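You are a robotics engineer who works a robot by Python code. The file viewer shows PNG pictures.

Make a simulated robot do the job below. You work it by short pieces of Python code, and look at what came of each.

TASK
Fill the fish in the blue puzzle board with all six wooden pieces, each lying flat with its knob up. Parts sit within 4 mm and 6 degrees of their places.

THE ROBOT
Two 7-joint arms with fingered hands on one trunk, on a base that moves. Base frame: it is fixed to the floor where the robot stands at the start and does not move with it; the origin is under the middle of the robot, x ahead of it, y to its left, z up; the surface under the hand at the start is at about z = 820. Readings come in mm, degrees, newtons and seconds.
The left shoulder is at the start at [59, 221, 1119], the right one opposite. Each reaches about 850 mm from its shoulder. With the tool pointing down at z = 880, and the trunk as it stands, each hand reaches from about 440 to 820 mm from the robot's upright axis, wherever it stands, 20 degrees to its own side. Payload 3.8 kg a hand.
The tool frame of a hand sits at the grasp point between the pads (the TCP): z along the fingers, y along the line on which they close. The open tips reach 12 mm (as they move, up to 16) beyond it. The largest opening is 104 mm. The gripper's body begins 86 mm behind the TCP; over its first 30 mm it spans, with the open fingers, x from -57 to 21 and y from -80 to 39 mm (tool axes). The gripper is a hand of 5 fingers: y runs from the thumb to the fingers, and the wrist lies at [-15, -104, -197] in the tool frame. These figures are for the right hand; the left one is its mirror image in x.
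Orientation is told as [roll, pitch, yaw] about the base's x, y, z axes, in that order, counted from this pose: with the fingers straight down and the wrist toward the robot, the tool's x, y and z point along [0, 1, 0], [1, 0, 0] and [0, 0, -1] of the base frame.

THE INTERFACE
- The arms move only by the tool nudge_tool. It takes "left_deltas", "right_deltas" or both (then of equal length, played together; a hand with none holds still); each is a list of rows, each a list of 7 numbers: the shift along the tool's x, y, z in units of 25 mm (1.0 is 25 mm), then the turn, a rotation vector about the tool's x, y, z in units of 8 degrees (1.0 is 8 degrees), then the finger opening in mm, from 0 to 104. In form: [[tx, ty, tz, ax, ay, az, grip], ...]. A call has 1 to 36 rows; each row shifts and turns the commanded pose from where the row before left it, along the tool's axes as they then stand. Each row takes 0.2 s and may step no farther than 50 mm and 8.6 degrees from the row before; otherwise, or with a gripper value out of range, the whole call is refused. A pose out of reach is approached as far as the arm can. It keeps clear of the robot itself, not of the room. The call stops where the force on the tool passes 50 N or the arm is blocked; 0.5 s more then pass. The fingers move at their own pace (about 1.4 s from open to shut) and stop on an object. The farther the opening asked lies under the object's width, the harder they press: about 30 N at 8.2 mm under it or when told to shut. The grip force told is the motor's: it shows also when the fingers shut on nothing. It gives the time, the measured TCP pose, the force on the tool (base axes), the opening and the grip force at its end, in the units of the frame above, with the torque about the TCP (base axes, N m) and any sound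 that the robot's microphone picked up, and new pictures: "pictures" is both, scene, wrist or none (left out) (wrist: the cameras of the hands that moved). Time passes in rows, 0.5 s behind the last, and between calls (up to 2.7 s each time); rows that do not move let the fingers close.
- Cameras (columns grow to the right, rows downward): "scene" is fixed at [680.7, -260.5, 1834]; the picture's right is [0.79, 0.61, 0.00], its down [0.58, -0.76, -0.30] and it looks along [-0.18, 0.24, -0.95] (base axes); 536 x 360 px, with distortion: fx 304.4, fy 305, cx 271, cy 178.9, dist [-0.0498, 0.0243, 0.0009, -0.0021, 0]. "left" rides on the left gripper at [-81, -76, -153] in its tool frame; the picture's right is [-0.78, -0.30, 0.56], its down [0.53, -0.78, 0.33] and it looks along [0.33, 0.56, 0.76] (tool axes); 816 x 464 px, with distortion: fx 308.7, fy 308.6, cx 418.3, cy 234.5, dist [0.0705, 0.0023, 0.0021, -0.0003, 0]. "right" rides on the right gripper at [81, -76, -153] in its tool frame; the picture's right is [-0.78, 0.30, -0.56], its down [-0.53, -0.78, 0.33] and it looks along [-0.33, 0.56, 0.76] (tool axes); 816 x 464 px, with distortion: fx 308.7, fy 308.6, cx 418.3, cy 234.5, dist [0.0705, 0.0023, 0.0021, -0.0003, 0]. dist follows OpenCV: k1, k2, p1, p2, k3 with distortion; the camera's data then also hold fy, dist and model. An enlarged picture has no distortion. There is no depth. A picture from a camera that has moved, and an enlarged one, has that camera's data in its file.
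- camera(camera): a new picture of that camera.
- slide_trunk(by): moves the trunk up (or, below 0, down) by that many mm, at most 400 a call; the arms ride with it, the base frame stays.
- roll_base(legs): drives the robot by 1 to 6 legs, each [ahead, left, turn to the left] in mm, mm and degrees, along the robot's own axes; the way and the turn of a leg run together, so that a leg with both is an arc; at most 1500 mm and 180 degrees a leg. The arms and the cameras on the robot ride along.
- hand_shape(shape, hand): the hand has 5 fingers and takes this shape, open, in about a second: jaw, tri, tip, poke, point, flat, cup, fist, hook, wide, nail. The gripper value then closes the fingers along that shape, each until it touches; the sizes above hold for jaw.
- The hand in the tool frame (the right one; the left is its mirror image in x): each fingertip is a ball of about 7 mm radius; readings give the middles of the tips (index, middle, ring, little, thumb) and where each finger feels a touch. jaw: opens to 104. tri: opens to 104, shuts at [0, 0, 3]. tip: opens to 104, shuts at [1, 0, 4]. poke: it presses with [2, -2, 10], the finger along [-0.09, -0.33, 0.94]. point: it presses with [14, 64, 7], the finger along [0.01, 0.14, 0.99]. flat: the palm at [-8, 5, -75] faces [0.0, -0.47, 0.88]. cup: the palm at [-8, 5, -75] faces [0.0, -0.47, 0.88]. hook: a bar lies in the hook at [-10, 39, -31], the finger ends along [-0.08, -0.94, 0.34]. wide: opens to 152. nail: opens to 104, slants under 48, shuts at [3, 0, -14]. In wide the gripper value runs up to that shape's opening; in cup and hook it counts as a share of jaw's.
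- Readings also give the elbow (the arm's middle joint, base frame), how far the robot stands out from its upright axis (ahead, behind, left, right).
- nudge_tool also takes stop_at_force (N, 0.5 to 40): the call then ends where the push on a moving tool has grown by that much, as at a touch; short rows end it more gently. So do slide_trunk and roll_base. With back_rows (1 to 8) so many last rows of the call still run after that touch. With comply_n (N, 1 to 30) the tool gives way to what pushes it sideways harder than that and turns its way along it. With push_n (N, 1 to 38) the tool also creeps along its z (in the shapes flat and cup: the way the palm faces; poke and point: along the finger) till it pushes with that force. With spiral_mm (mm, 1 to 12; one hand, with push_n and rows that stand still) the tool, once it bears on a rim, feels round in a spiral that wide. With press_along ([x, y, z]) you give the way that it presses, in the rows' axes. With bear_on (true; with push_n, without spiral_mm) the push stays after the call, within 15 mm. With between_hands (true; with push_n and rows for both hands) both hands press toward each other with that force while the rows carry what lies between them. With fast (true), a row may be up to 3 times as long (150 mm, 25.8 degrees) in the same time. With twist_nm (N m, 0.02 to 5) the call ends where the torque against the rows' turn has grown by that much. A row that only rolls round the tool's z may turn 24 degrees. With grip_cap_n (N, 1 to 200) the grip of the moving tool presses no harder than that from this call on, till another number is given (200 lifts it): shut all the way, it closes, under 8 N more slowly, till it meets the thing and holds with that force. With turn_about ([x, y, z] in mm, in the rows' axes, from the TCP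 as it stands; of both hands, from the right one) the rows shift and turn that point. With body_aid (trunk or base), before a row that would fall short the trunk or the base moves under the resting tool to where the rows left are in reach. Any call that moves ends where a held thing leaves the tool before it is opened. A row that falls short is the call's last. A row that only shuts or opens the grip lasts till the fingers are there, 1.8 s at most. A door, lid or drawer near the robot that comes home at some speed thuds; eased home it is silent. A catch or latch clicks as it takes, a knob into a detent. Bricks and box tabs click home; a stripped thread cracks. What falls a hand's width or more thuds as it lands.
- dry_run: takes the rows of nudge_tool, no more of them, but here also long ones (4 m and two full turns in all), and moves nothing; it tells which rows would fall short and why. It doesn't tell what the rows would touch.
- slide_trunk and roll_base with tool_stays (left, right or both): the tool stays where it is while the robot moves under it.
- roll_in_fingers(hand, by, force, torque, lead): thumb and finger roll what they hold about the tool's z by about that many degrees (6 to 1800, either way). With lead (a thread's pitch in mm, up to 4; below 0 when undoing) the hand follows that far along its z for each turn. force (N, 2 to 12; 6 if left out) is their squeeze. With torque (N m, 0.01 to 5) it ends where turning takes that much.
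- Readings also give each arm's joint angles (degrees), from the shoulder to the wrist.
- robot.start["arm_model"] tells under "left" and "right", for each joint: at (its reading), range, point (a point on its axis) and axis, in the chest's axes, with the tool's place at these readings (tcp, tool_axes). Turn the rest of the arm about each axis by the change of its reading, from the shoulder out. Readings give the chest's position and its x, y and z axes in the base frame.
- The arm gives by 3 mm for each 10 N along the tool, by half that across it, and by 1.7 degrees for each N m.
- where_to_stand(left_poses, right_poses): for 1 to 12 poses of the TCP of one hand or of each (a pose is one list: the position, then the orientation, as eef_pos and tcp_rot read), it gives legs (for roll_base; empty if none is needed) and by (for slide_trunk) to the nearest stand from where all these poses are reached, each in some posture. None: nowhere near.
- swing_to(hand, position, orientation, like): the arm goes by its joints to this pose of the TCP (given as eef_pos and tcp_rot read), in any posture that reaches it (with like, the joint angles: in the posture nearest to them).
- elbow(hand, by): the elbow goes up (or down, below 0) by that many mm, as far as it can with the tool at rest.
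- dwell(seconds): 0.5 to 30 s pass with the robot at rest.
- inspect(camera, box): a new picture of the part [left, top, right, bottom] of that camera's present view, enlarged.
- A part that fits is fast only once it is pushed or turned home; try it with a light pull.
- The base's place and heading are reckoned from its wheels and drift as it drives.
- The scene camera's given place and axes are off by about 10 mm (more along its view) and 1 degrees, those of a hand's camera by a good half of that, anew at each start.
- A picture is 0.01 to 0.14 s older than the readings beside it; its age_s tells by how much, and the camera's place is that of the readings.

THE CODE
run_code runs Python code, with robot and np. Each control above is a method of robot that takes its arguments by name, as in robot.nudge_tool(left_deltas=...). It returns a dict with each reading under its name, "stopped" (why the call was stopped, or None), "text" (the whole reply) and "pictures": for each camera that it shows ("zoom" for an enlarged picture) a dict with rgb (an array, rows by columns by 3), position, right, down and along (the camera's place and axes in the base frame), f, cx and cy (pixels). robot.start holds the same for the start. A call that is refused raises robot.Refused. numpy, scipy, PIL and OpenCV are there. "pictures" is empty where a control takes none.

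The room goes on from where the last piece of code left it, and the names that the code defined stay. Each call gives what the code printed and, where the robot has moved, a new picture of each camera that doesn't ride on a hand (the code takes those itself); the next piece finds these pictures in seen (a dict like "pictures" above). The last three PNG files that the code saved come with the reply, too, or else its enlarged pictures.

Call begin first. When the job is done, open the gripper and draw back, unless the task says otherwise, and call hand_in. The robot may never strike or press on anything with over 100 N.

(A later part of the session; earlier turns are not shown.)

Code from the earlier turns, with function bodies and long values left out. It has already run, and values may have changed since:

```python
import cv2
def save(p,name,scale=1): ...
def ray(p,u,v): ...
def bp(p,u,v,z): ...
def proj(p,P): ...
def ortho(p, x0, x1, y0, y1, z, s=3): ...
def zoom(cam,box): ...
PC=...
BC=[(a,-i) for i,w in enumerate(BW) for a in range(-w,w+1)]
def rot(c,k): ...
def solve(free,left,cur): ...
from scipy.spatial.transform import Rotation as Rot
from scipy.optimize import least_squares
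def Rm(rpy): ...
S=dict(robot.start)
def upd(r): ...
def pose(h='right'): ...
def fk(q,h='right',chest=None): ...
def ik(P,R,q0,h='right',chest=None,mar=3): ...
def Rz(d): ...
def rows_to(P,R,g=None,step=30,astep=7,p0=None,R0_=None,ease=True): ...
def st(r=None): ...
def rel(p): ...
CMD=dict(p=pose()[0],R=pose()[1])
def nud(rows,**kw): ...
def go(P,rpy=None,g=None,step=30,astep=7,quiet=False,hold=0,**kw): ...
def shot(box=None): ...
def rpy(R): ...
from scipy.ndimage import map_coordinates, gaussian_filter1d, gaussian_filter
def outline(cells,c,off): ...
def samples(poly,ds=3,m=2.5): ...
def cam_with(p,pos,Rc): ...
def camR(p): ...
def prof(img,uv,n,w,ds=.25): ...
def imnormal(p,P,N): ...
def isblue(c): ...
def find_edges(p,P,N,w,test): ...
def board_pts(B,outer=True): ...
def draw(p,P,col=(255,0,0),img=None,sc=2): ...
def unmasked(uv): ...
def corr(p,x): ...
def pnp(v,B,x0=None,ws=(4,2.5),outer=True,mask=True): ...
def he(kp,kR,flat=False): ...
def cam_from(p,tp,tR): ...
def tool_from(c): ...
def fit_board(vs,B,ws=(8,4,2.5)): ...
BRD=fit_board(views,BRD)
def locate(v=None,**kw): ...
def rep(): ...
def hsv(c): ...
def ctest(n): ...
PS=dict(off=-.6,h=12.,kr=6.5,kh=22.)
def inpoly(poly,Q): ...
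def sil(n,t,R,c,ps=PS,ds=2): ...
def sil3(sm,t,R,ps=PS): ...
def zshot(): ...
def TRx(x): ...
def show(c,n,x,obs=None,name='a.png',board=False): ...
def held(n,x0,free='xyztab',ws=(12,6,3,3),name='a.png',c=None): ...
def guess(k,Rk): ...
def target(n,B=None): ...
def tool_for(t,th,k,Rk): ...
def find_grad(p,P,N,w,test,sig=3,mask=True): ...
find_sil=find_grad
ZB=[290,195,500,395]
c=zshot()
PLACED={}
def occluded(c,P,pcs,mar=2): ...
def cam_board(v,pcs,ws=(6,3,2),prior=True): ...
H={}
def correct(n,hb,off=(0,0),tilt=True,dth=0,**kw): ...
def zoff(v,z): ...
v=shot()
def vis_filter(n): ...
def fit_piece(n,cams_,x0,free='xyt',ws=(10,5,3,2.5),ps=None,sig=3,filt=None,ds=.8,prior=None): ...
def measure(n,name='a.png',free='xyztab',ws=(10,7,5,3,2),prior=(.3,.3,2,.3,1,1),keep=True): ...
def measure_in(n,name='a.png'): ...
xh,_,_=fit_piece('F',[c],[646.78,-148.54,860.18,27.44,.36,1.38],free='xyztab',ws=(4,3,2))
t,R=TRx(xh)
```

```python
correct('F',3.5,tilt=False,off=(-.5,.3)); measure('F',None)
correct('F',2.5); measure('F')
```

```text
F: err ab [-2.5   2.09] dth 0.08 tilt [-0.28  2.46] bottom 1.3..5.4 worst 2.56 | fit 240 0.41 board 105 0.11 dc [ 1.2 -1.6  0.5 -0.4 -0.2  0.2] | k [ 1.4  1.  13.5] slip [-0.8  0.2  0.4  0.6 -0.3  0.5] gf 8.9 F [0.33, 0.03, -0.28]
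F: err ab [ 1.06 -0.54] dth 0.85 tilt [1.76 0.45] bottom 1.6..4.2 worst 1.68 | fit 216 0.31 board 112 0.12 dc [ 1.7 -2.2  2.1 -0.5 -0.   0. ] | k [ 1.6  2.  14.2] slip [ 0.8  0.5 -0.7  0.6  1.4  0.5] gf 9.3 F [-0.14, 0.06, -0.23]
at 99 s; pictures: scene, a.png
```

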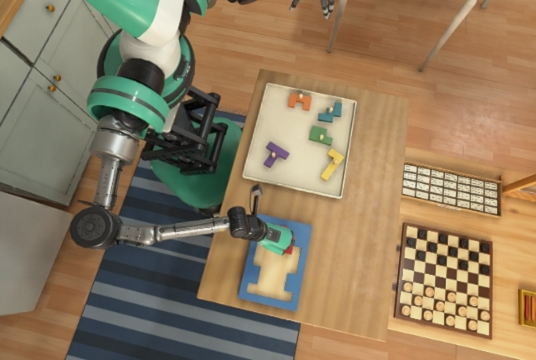

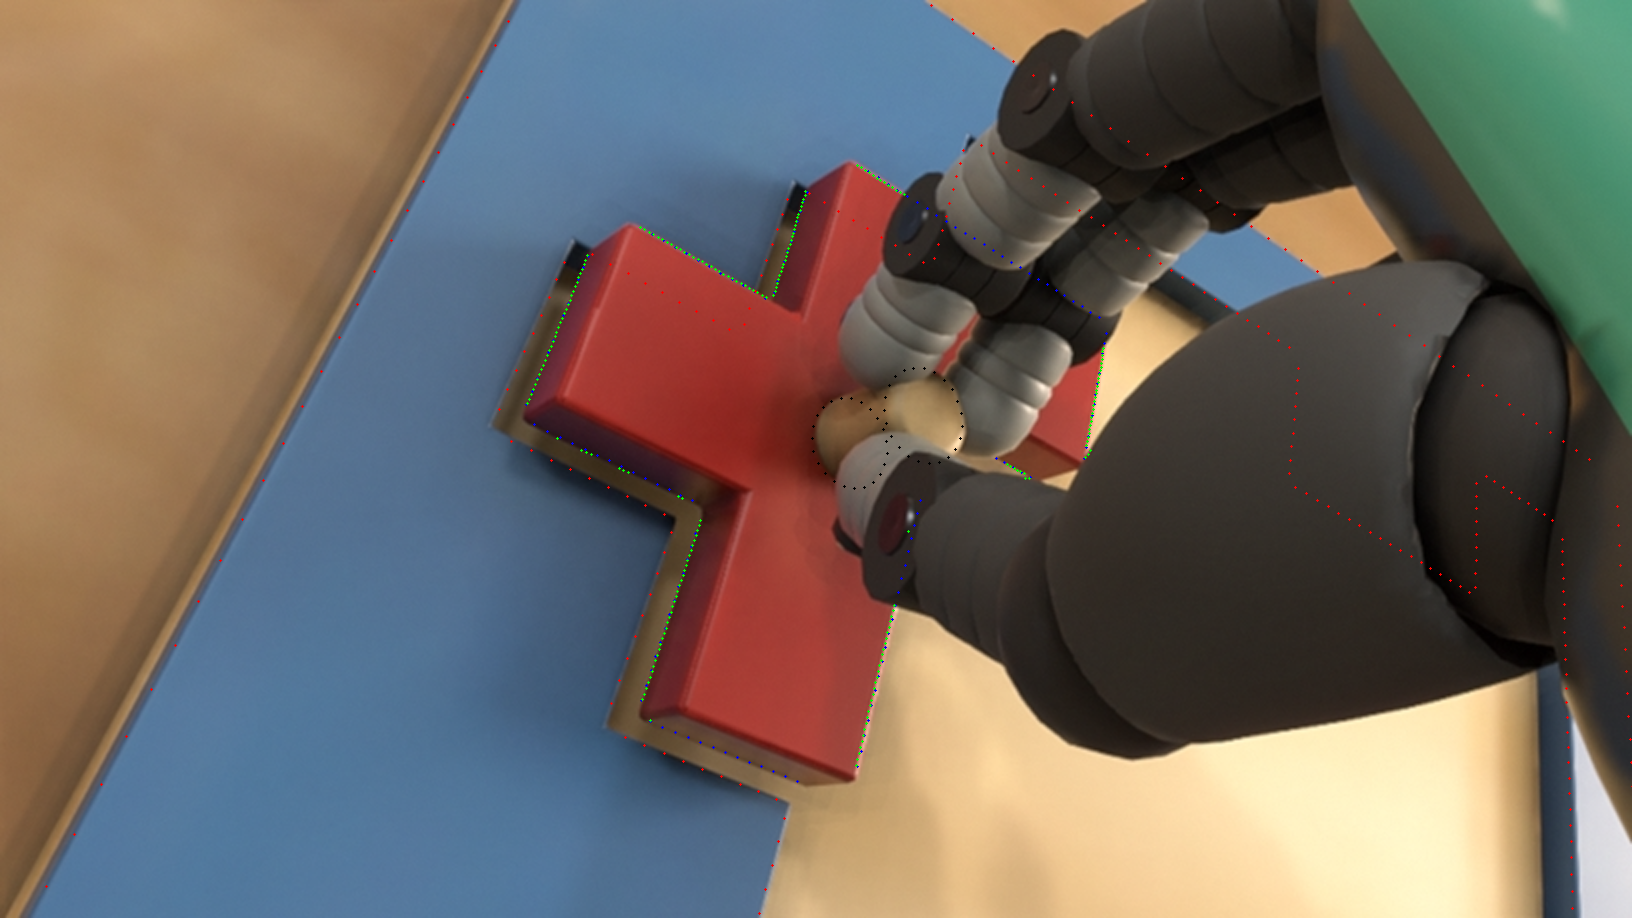

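```python
for i in range(4):
    correct('F',2.5,tilt=(i==0)); measure('F',None)
    if H['worst']<.8: break
if H['worst']<1:
    go(CMD['p']+[0,0,-6],step=2,hold=2,stop_at_force=4); measure_in('F')
```

```text
F: err ab [-0.84 -1.15] dth 0.31 tilt [ 0.23 -0.13] bottom 2.2..2.6 worst 1.38 | fit 261 0.27 board 118 0.11 dc [ 1.5 -2.1  0.7 -0.4 -0.1  0. ] | k [ 1.6  1.7 14. ] slip [-0.3 -0.1  0.2  0.2  0.5 -0.3] gf 9.0 F [-0.29, -0.4, -0.15]
F: err ab [ 2.93 -1.15] dth -0.45 tilt [-3.35 -0.17] bottom -2.4..2.0 worst 3.24 | fit 225 0.27 board 103 0.09 dc [ 1.7 -2.5  1.5 -0.5 -0.   0. ] | k [ 1.1  4.6 16.9] slip [ 3.   0.4 -2.7 -0.3 -3.6 -0. ] gf 9.8 F [0.07, -0.01, -0.3]
F: err ab [0.34 0.74] dth 0.07 tilt [-3.29 -0.34] bottom -1.1..3.3 worst 0.83 | fit 157 0.15 board 97 0.07 dc [ 1.7 -2.9  0.4 -0.4  0.   0.3] | k [ 0.8  4.8 17.5] slip [ 0.4 -0.2 -0.6  0.   0.  -0.1] gf 10.1 F [-0.42, 0.13, -0.37]
F: err ab [-0.67 -1.61] dth -1.97 tilt [-6.66  0.34] bottom -2.0..6.6 worst 3.22 | fit 214 0.30 board 113 0.09 dc [ 0.8 -2.1  1.  -0.5  0.   0.3] | k [ 0.1  4.8 17.5] slip [ 0.3 -0.7 -0.1 -2.  -3.4  0.6] gf 8.0 F [-0.1, -0.57, -0.45]
at 102 s; pictures: scene, 181_zoom.png, 184_zoom.png, 187_zoom.png
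```

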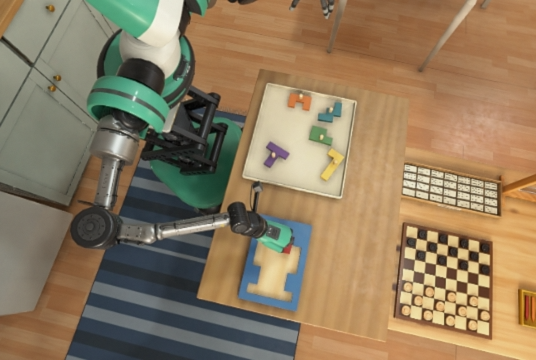

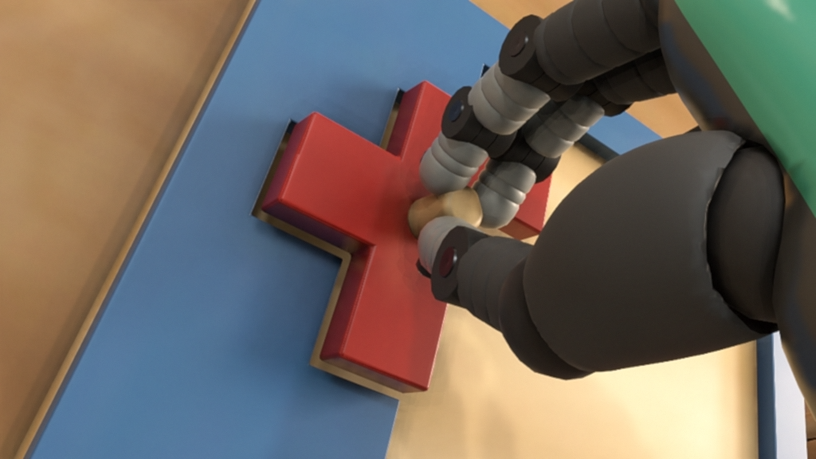

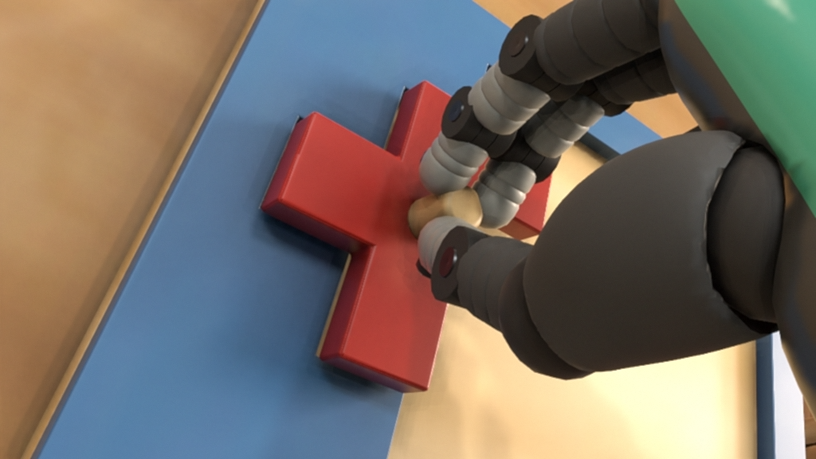

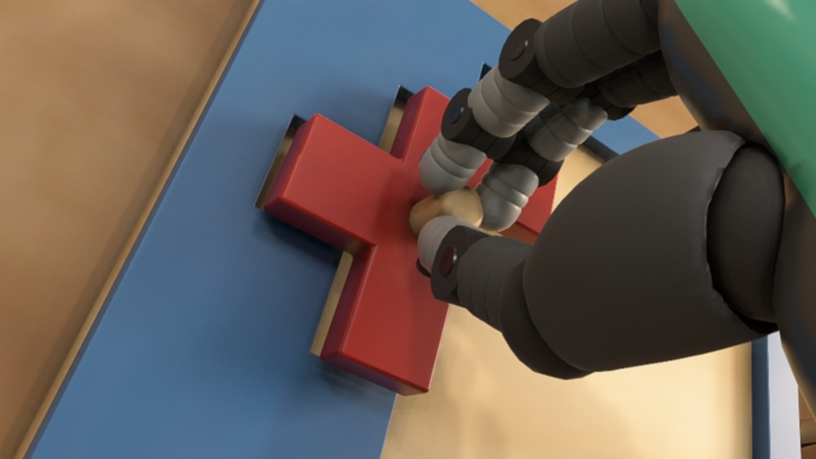

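```python
go(CMD['p']+[0,0,12],step=4,hold=2)
cA=zshot()
z=shot([330,235,432,293]); save(z,'a.png',1.5)
z=shot([335,310,437,368]); save(z,'b.png',1.5)
print(S['right_fingertips'])
```

```text
t 103.3 pos [641.0, -151.8, 884.5] rot [-2.5, -2.6, 21.1] F [-0.8, 0.7, 0.7] w 7.2 gf 8.3 stop None
[[8.9, 11.0, 3.6], [-8.8, 9.6, 3.7], [-25.0, -4.7, -65.1], [-37.5, -6.3, -70.3], [1.0, -8.2, 2.5]]
at 103 s; pictures: scene, a.png, b.png
```

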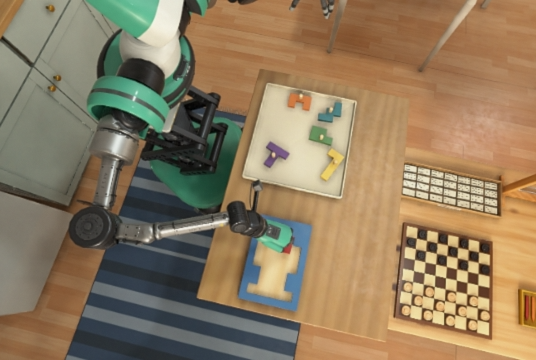

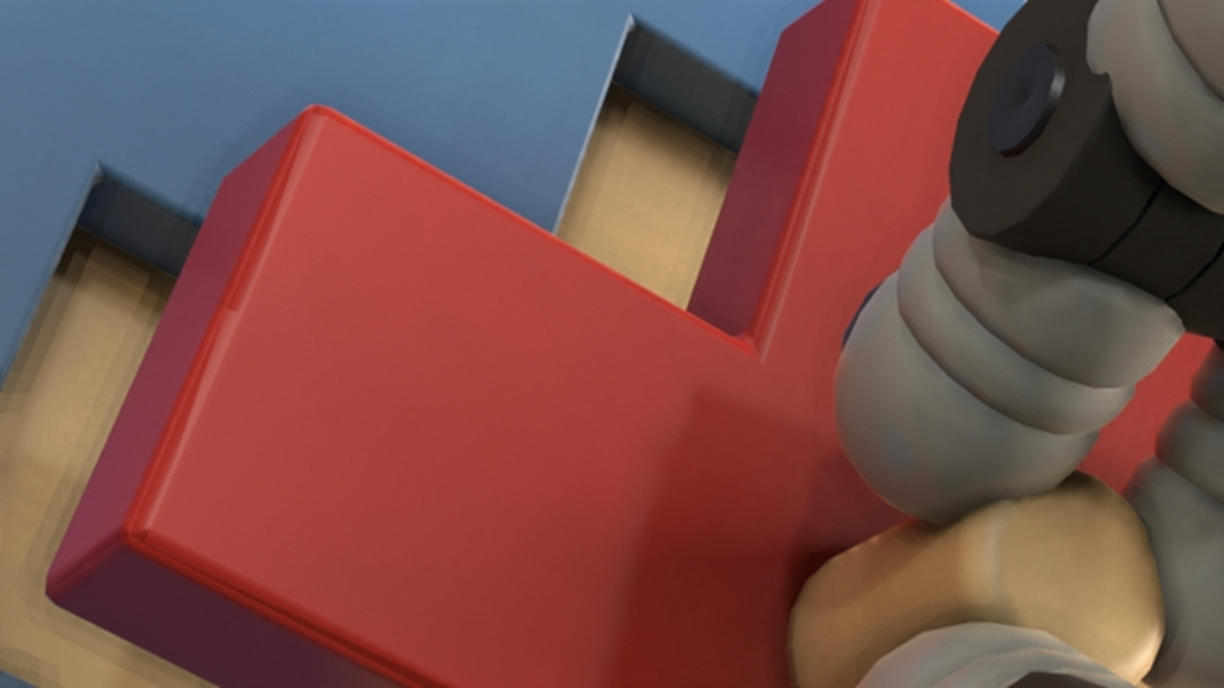

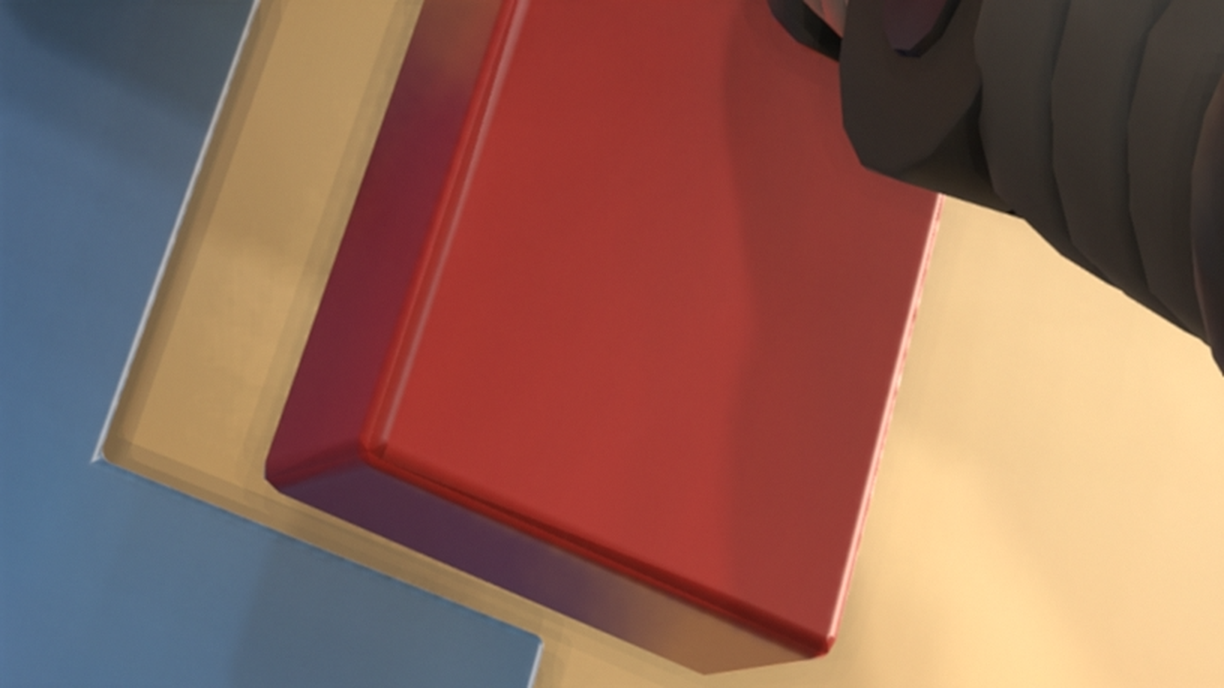

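```python
PS.update(zc=1.0,z0=0.0,oc=0.)
def model(n,t,R,c,ds=1.0,pcs=None,board=False):
    poly=outline(PC[n],28,PS['off']); Q,N,I=samples(poly,ds,2.2); o=R.T@(c['position']-t)
    dirn=(o[:2]-Q); ang=(dirn*N).sum(1)/np.abs(o[2]); near=ang>0.02; wide=ang>.12
    Qs=[Q[~near],Q[wide],Q[near]]; Ns=[N[~near],N[wide],N[near]]; ty=np.concatenate([np.full(len(q),i) for i,q in enumerate(Qs)])
    Q=np.vstack(Qs); N=np.vstack(Ns); z=np.array([-PS['z0'],-PS['zc'],-PS['h']])[ty]; ok=np.ones(len(Q),bool)
    Qo=Q+N*.8; X=o[:2]+(Qo-o[:2])*((0-o[2])/(z-o[2]))[:,None]; ok&=(ty==0)|(inpoly(poly,X)<0)
    for zz in np.linspace(0,17,6):
        X=o[:2]+(Q-o[:2])*((zz-o[2])/(z-o[2]))[:,None]; ok&=np.linalg.norm(X,axis=1)>8.5
    P=np.c_[Q,z]@R.T+t
    if pcs: ok&=~occluded(c,P,pcs,mar=.6)
    if board:
        cav=outline(BC,28,BRD['m']); Rb=Rz(BRD['th']); b0=np.array([BRD['x'],BRD['y'],BRD['z']])
        ob=Rb.T@(c['position']-b0); Qb=(P-b0)@Rb; s=(0-ob[2])/(Qb[:,2]-ob[2]); X=ob[:2]+(Qb[:,:2]-ob[:2])*s[:,None]
        ok&=(ty<2)|(Qb[:,2]>1.)|(inpoly(cav,X)>1.0)
    return (Q-N*PS['off'])[ok],N[ok],ty[ok]
def m3(md,t,R,ps=None):
    ps=PS if ps is None else ps; Q,N,ty=md
    return np.c_[Q+N*(ps['off']+ps['oc']*(ty==1))[:,None],np.array([-ps['z0'],-ps['zc'],-ps['h']])[ty]]@R.T+t
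def samp(img,uv): return np.stack([map_coordinates(img[...,k],[uv[:,1],uv[:,0]],order=1,mode='nearest') for k in range(3)],-1)
def edge_obs(n,c,x,W,pcs,board,inset=2.5):
    t,R=TRx(x); md=model(n,t,R,c,pcs=pcs,board=board); Q,N,ty=md; img=c['rgb'].astype(np.float32); Hh,Ww=img.shape[:2]
    P=m3(md,t,R); N3=np.c_[N,np.zeros(len(N))]@R.T; uv,nn=imnormal(c,P,N3)
    ok=(uv[:,0]>5)&(uv[:,0]<Ww-5)&(uv[:,1]>5)&(uv[:,1]<Hh-5)
    ok&=ctest(n)(samp(img,proj(c,np.c_[Q-N*(inset+.6),np.zeros(len(Q))]@R.T+t))[None])[0]
    md=tuple(a[ok] for a in md); uv,nn=uv[ok],nn[ok]
    s,cc=prof(img,uv,nn,W); g=np.linalg.norm(np.gradient(gaussian_filter1d(cc,3,axis=1),axis=1),axis=2)*4
    return md,uv,nn,s,g
def fit2(n,cams_,x0,sig=(3,3,.5,4,1,1),rng=(3.,6.),pcs=None,board=False,grid=True,wt=(1,.7,1)):
    x0=np.array(x0,float); x=x0.copy(); sig=np.array(sig,float)
    if grid:
        dl=np.arange(-rng[0],rng[0]+.01,.25); D=np.stack(np.meshgrid(dl,dl,np.arange(-rng[1],rng[1]+.01,.5),indexing='ij'),-1).reshape(-1,3); sc=np.zeros(len(D))
        for c in cams_:
            md,uv,nn,s,g=edge_obs(n,c,x,45,pcs,board,inset=3.5)
            if len(uv)<5: continue
            J=np.stack([((proj(c,m3(md,*TRx(x+np.eye(6)[i])))-uv)*nn).sum(1) for i in (0,1,3)],1)
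            e=gaussian_filter1d(np.minimum(g,14)**2/196,4,axis=1)
            for i in range(len(uv)): sc+=e[i][np.clip(np.round((D@J[i]+45)*4).astype(int),0,len(s)-1)]
        d=D[np.argmax(sc)]; x[[0,1,3]]+=d
    for w in (3.5,2.5,2,1.5):
        obs=[]
        for c in cams_:
            md,uv,nn,s,g=edge_obs(n,c,x,w+1,pcs,board,inset=1.5)
            if len(uv)<5: continue
            pk=np.zeros_like(g,bool); pk[:,4:-4]=(g[:,4:-4]>=g[:,3:-5])&(g[:,4:-4]>g[:,5:-3])&(g[:,4:-4]>4)
            scv=np.where(pk,g*np.exp(-.5*(s/w)**2),0); k=np.clip(scv.argmax(1),1,len(s)-2); ok=scv.max(1)>0; ii=np.arange(len(k))
            d=(g[ii,k-1]-g[ii,k+1])/(2*(g[ii,k-1]-2*g[ii,k]+g[ii,k+1])-1e-9); e=uv+nn*(s[k]+np.clip(d,-1,1)*.25)[:,None]
            obs.append((c,tuple(a[ok] for a in md),e[ok],nn[ok]))
        def f(xx):
            t,R=TRx(xx); r=np.concatenate([((proj(c,m3(md,t,R))-e)*nn).sum(1)*np.array(wt)[md[2]] for c,md,e,nn in obs])
            r=np.sign(r)*.6*np.sqrt(2*(np.sqrt(1+(r/.6)**2)-1))
            return np.r_[r/2.0,(xx-x0)/sig]
        x=least_squares(f,x).x
    t,R=TRx(x); res=np.concatenate([((proj(c,m3(md,t,R))-e)*nn).sum(1) for c,md,e,nn in obs])
    return x,res,obs
def show(c,n,x,obs=None,name='a.png',board=False,img=None):
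    t,R=TRx(x); img=draw(c,m3(model(n,t,R,c,ds=2),t,R),(0,0,255),img)
    a=np.linspace(0,6.28,24)
    for hh in (0,17): img=draw(c,t+np.c_[6.3*np.cos(a),6.3*np.sin(a),a*0+hh]@R.T,(0,0,0),img)
    for o in obs or []:
        if o[0] is c: img=draw(c,o[2],(0,255,0),img)
    if board: img=draw(c,board_pts(BRD)[0],(255,0,0),img)
    if name: save(img,name)
    return img
def to_x(t,R):
    th=np.degrees(np.arctan2(R[1,0],R[0,0])); return np.r_[t,th,np.degrees(Rot.from_matrix(R@Rz(th).T).as_rotvec())[:2]]
def intool(c,x):
    t,R=TRx(x); k=c['tR'].T@(t-c['tp']); Rk=c['tR'].T@R; return k,Rk
def pk(k,Rk): return f"k {k.round(2)} tilt {np.degrees(Rk[:2,2]).round(2)} yaw {np.degrees(np.arctan2(Rk[0,0],Rk[1,0])):.2f}"
k0,Rk0=intool(c,xh)
for cc,nm in ((c,'a.png'),(cA,'b.png')):
    xg=to_x(cc['tp']+cc['tR']@k0,cc['tR']@Rk0)
    for sg in ((3,3,.4,4,1,1),(3,3,5,4,9,9)):
        x,res,obs=fit2('F',[cc],xg,sig=sg); ty=obs[0][1][2]
        print(pk(*intool(cc,x)),len(res),np.median(abs(res)).round(2),[np.median(res[ty==i]).round(2) for i in range(3)])
    save(show(cc,'F',x,obs,None)[100:850,450:1250],nm,1.5)
```

```text
k [ 0.84  1.79 13.86] tilt [-0.82  2.52] yaw 2.93 369 0.63 [np.float64(0.09), np.float64(0.89), np.float64(-0.26)]
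k [ 0.88  1.77 13.76] tilt [-0.74  2.67] yaw 2.88 369 0.62 [np.float64(0.09), np.float64(0.87), np.float64(-0.21)]
k [ 0.73  1.54 14.1 ] tilt [-0.59  3.31] yaw 2.80 368 0.49 [np.float64(0.5), np.float64(0.92), np.float64(-0.18)]
k [ 0.71  1.56 14.17] tilt [-0.43  3.64] yaw 2.67 367 0.47 [np.float64(0.36), np.float64(0.95), np.float64(-0.21)]
at 103 s; pictures: a.png, b.png
```

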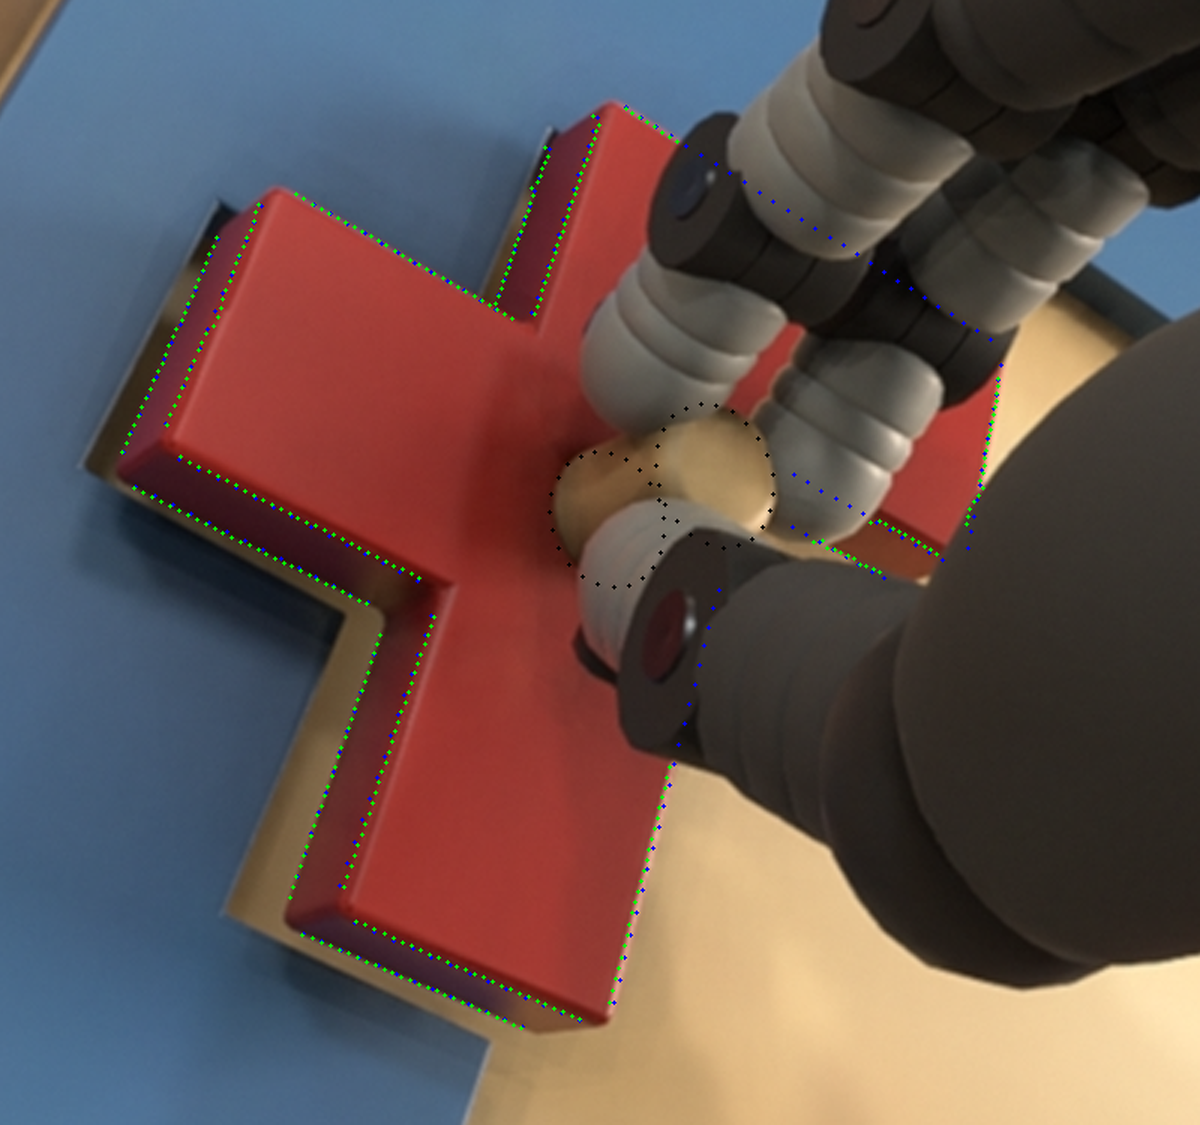

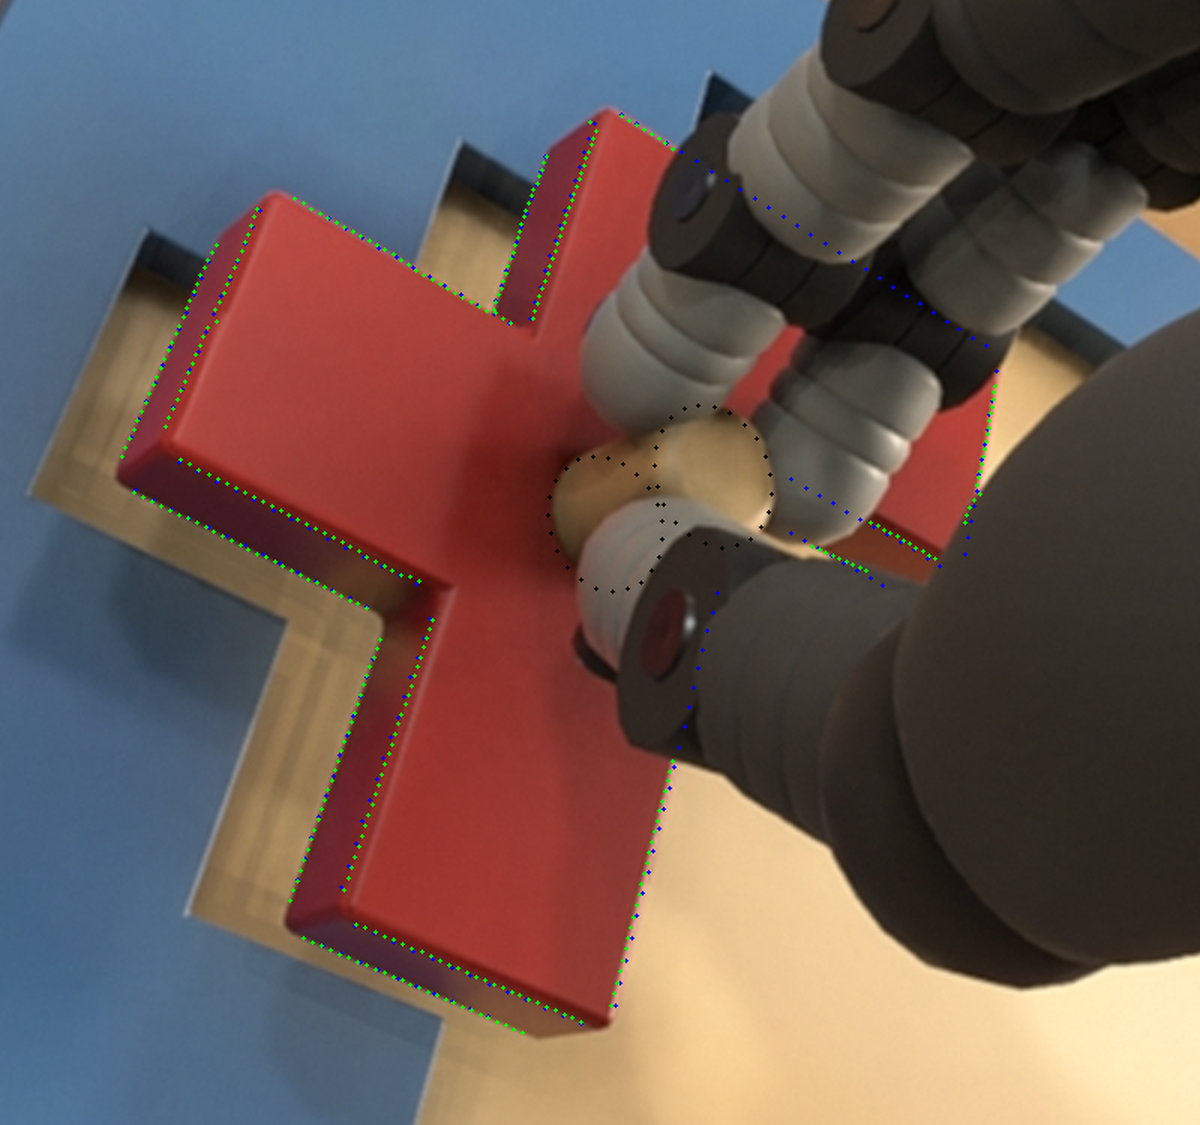

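```python
PS['zc']=.3
H['k'],H['Rk']=intool(cA,x)
def inhand(n,name=None,sig=(3,3,1,4,2,2),**kw):
    c=zshot(); x,res,obs=fit2(n,[c],to_x(c['tp']+c['tR']@H['k'],c['tR']@H['Rk']),sig=sig,**kw); H['k'],H['Rk']=intool(c,x)
    print(pk(H['k'],H['Rk']),len(res),np.median(abs(res)).round(2),'gf',S['right_grip_force'],'w',S['right_grip_width'])
    if name: show(c,n,x,obs,name)
    return x
inhand('F')
for d in [(0,0,0),(2,0,0),(0,2,0),(-2,-2,0),(0,0,3),(0,0,-3)]:
    go(CMD['p']+d,hold=2,quiet=True); inhand('F')
print('cap 20')
go(CMD['p'],hold=5,quiet=True,grip_cap_n=20); inhand('F')
for d in [(0,0,0),(2,0,0),(0,2,0),(-2,-2,0),(0,0,3),(0,0,-3)]:
    go(CMD['p']+d,hold=2,quiet=True); inhand('F','a.png')
```

```text
k [ 0.63  1.57 14.39] tilt [-0.64  3.29] yaw 2.74 368 0.31 gf 8.3 w 7.2
k [ 0.61  1.58 14.43] tilt [-0.68  3.24] yaw 2.75 368 0.32 gf 8.5 w 7.2
k [ 0.49  1.48 14.38] tilt [-0.81  3.32] yaw 4.33 371 0.31 gf 8.4 w 7.4
k [ 0.49  1.49 14.38] tilt [-0.84  3.32] yaw 4.34 371 0.32 gf 8.9 w 7.4
k [ 0.5   1.48 14.36] tilt [-0.81  3.33] yaw 4.34 371 0.33 gf 8.4 w 7.4
k [ 0.48  1.49 14.41] tilt [-0.78  3.32] yaw 4.35 371 0.3 gf 8.4 w 7.4
k [ 0.49  1.48 14.37] tilt [-0.79  3.33] yaw 4.35 371 0.31 gf 8.3 w 7.4
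cap 20
k [ 0.8   1.31 14.12] tilt [-1.4   3.59] yaw 4.80 369 0.32 gf 13.9 w 7.2
k [ 0.8   1.31 14.11] tilt [-1.45  3.57] yaw 4.81 369 0.31 gf 14.1 w 7.2
k [ 0.79  1.31 14.14] tilt [-1.43  3.55] yaw 4.82 369 0.31 gf 14.9 w 7.2
k [ 0.79  1.32 14.14] tilt [-1.45  3.57] yaw 4.82 369 0.29 gf 14.3 w 7.2
k [ 0.81  1.3  14.11] tilt [-1.45  3.59] yaw 4.82 369 0.31 gf 14.4 w 7.2
k [ 0.8   1.32 14.15] tilt [-1.4   3.58] yaw 4.83 369 0.29 gf 14.5 w 7.2
k [ 0.81  1.3  14.11] tilt [-1.42  3.59] yaw 4.82 369 0.31 gf 13.5 w 7.2
at 113 s; pictures: scene, a.png
```

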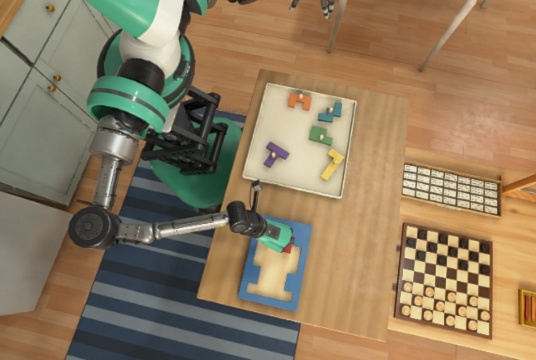

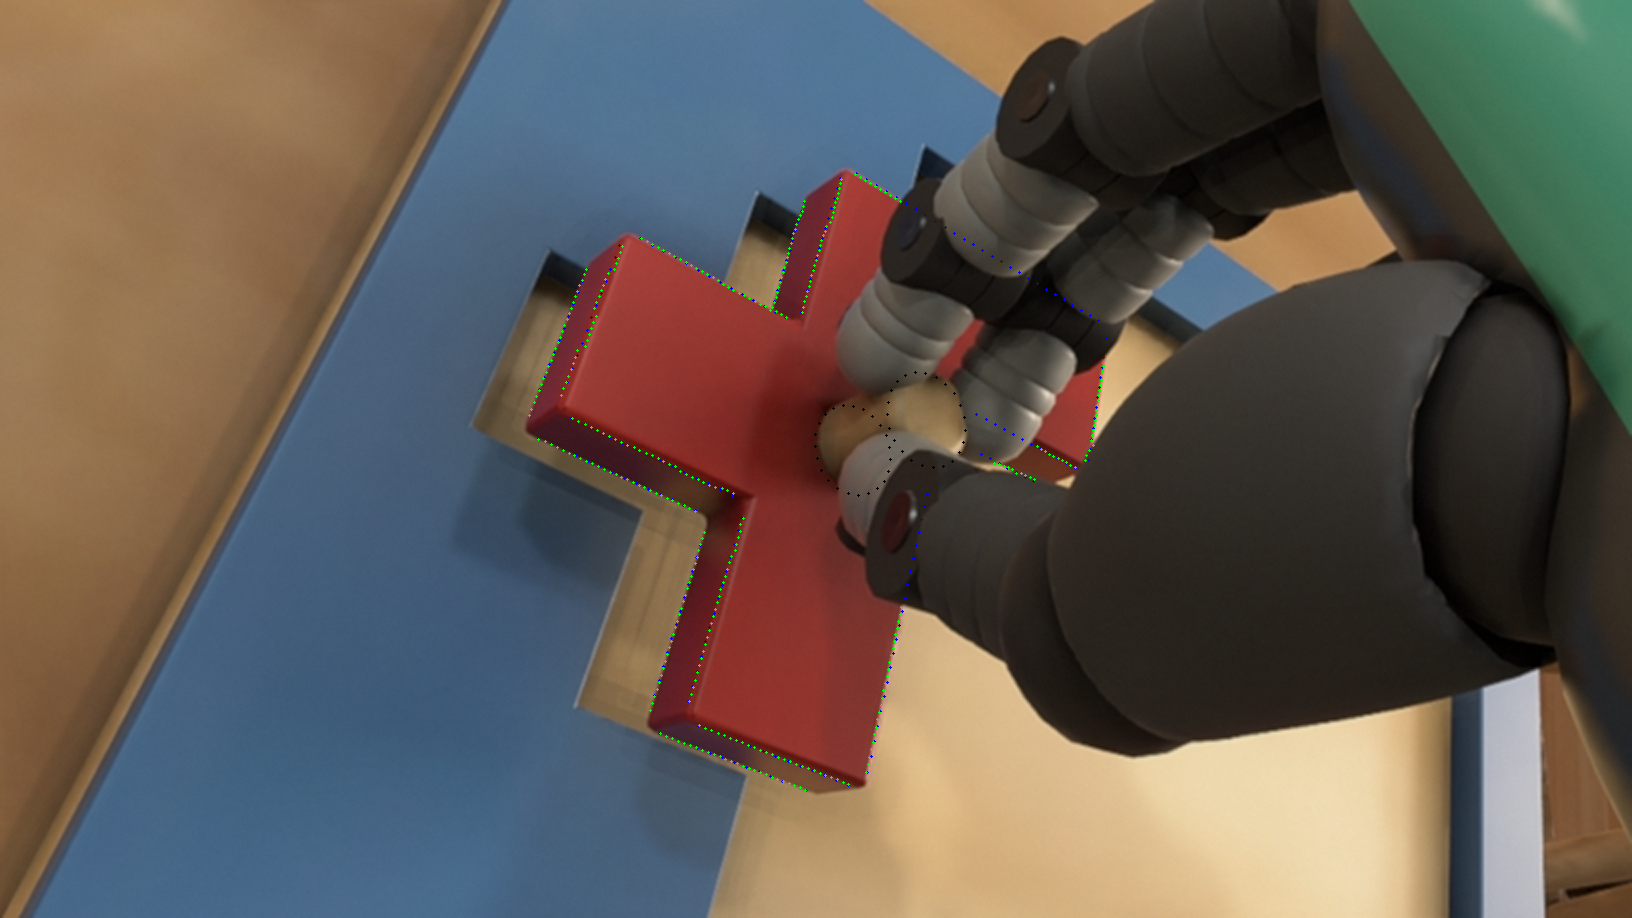

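```python
def corrw(c,x):
    dR=Rot.from_rotvec(np.radians(x[3:])).as_matrix(); piv=c['position']+200*c['along']
    return cam_with(c,piv+x[:3]+dR@(c['position']-piv),dR@camR(c))
def cam_board(v,pcs,ws=(6,3,2),extra=()):
    c=cam_from(v,v['tp'],v['tR']); P,N=board_pts(BRD); x=np.zeros(6)
    for w in ws:
        cc=corrw(c,x); e,n,ok,_=find_edges(cc,P,N,w,isblue)
        if 'dist' in v: ok&=unmasked(e)
        ok&=~occluded(cc,P,pcs,mar=1.)
        def f(x):
            r=((proj(corrw(c,x),P[ok])-e[ok])*n[ok]).sum(1); fs=.3 if w<4 else 1.
            r=np.sign(r)*fs*np.sqrt(np.log1p((r/fs)**2) if w<3 else 2*(np.sqrt(1+(r/fs)**2)-1))
            return np.r_[r,x/np.array([4,4,1.2,.15,.15,1])*.6]
        s=least_squares(f,x); x=s.x
    return corrw(c,x),x,s.fun[:-6],e[ok]
def measure(n,name='a.png',sig=(3,3,.7,4,1.5,1.5),keep=True,rng=(3.,6.)):
    v=shot(); xg=guess(H['k'],H['Rk'])
    c,xc,rb,eb=cam_board(v,{**PLACED,n:xg}); z=shot(ZB); cz=cam_with(z,c['position'],camR(c)); tp,tR=tool_from(c)
    xg=to_x(tp+tR@H['k'],tR@H['Rk'])
    x,res,obs=fit2(n,[cz],xg,sig=sig,rng=rng,pcs={m:y for m,y in PLACED.items() if m!=n},board=True); t,R=TRx(x); kk=tR.T@(t-tp)
    if keep: H.update(k=kk,Rk=tR.T@R)
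    H.update(tp=tp,tR=tR,x=x,c=c,cz=cz,v=v,dx=x-xg)
    txy,tth=target(n); b=t-R[:,2]*PS['h']; Rb=Rz(BRD['th'])
    poly=np.c_[outline(PC[n],28,PS['off']),np.full(len(outline(PC[n],28,0)),-PS['h'])]; W=poly@R.T+t
    W0=poly@Rz(tth).T+np.r_[txy,0]
    H['err']=(Rb.T@np.r_[b[:2]-txy,0])[:2]; H['dth']=(x[3]-tth+180)%360-180; H['low']=W[:,2].min()-BRD['z']; H['high']=W[:,2].max()-BRD['z']; H['worst']=abs((W-W0)[:,:2]@Rb[:2,:2]).max()
    print(f"{n}: err {H['err'].round(2)} dth {H['dth']:.2f} tilt {x[4:].round(1)} bottom {H['low']:.1f}..{H['high']:.1f} worst {H['worst']:.2f} | fit {len(res)} {np.median(abs(res)):.2f} brd {len(rb)} {np.median(abs(rb)):.2f} {xc.round(1)} | k {kk.round(1)} slip {H['dx'].round(1)} gf {S['right_grip_force']} F {S.get('right_mean force')}")
    if name: show(cz,n,x,obs,name,board=True)
measure('F',None); correct('F',4); measure('F',None)
for i in range(3):
    if H['worst']<.6 and H['low']<4: break
    correct('F',3,tilt=False); measure('F')
```

```text
F: err [-4.56 -0.21] dth 0.70 tilt [-1.3  0.6] bottom 16.8..18.8 worst 5.07 | fit 369 0.29 brd 136 0.09 [ 0.8  0.3 -0.3 -0.   0.  -0.3] | k [ 0.8  1.3 14.1] slip [-0.  0.  0.  0. -0. -0.] gf 13.5 F [0.31, 0.11, -0.69]
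F: err [-0.14  0.29] dth -0.26 tilt [ 0.1 -0.1] bottom 4.3..4.4 worst 0.48 | fit 369 0.32 brd 104 0.07 [ 1.8 -0.7  0.3 -0.1  0.1 -0.3] | k [ 0.9  1.3 13.9] slip [-0.1  0.1  0.2  0.   0.1  0.1] gf 13.7 F [-0.19, 0.44, -0.4]
F: err [ 0.3  -0.07] dth 0.22 tilt [ 0.1 -0. ] bottom 3.2..3.4 worst 0.46 | fit 369 0.28 brd 107 0.08 [ 1.9 -0.9  0.  -0.1  0.1 -0.2] | k [ 0.9  1.2 13.9] slip [-0.  0.  0.  0.  0.  0.] gf 13.8 F [0.09, -0.07, -0.24]
at 116 s; pictures: scene, a.png
```

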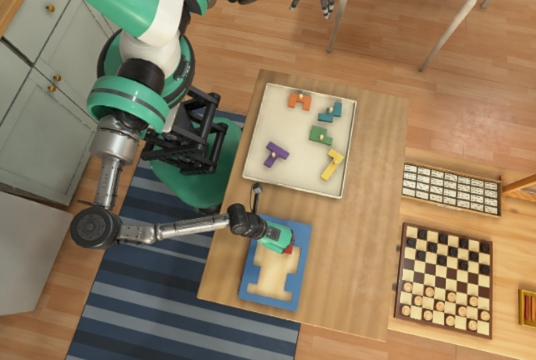

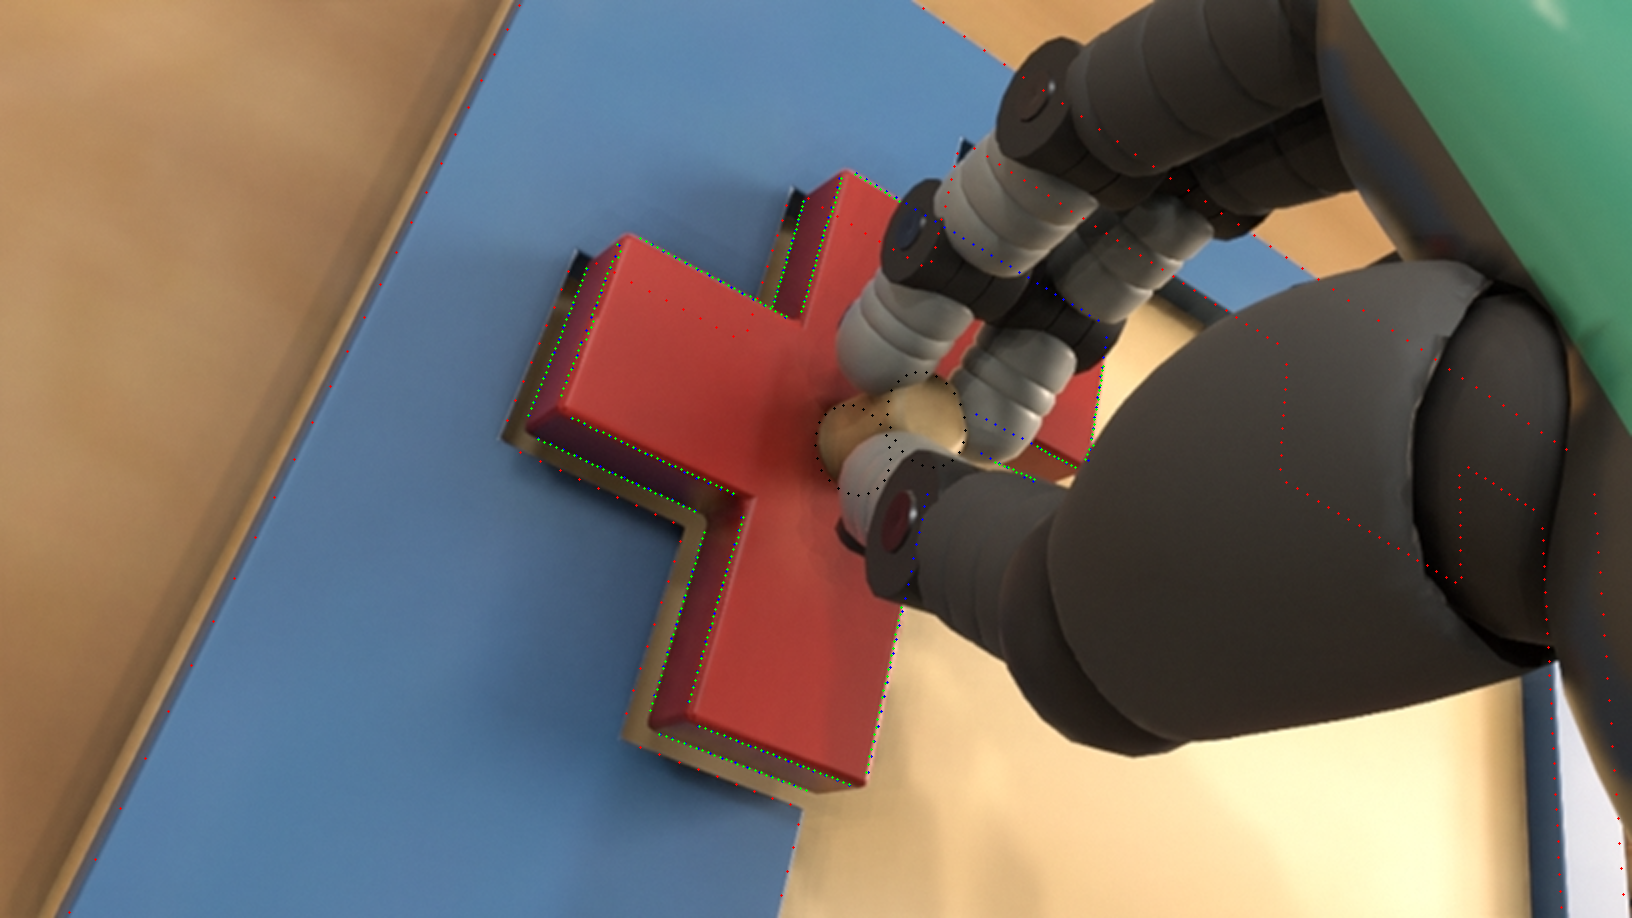

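```python
def down(n,dz,name=None,f=4):
    r=go(CMD['p']+[0,0,-dz],step=1.5,hold=3,stop_at_force=f,quiet=True); measure(n,name,rng=(1.5,3.)); return r
for dz in (6,2,2,1.5):
    r=down('F',dz,'a.png')
    if r['stopped'] or S['right_mean force'][2]>1.2 or H['dx'][2]>.5: break
```

```text
STOPPED stopped in row 5 (right hand): the force on the tool changed by as much as was asked; the commanded pose now lies on the row's line, as far along as the tool got
t 117.5 pos [646.2, -149.9, 871.8] rot [-1.4, -3.8, 20.5] F [-0.6, 0.4, -0.5] w 6.5 gf 18.6 stop stopped in row 5 (right hand): the force on the tool changed by as much as was asked; the commanded pose now lies on the row's line, as far along as the tool got
F: err [1.09 1.95] dth 1.92 tilt [1.8 1.4] bottom 3.0..6.6 worst 3.39 | fit 372 0.31 brd 113 0.06 [ 1.1  0.5 -0.4 -0.1  0.1 -0.1] | k [ 2.2  1.4 13.6] slip [-0.4  1.3  0.3  1.6  1.7  1.5] gf 18.6 F [0.09, -0.07, -0.24]
at 118 s; pictures: scene, a.png
```

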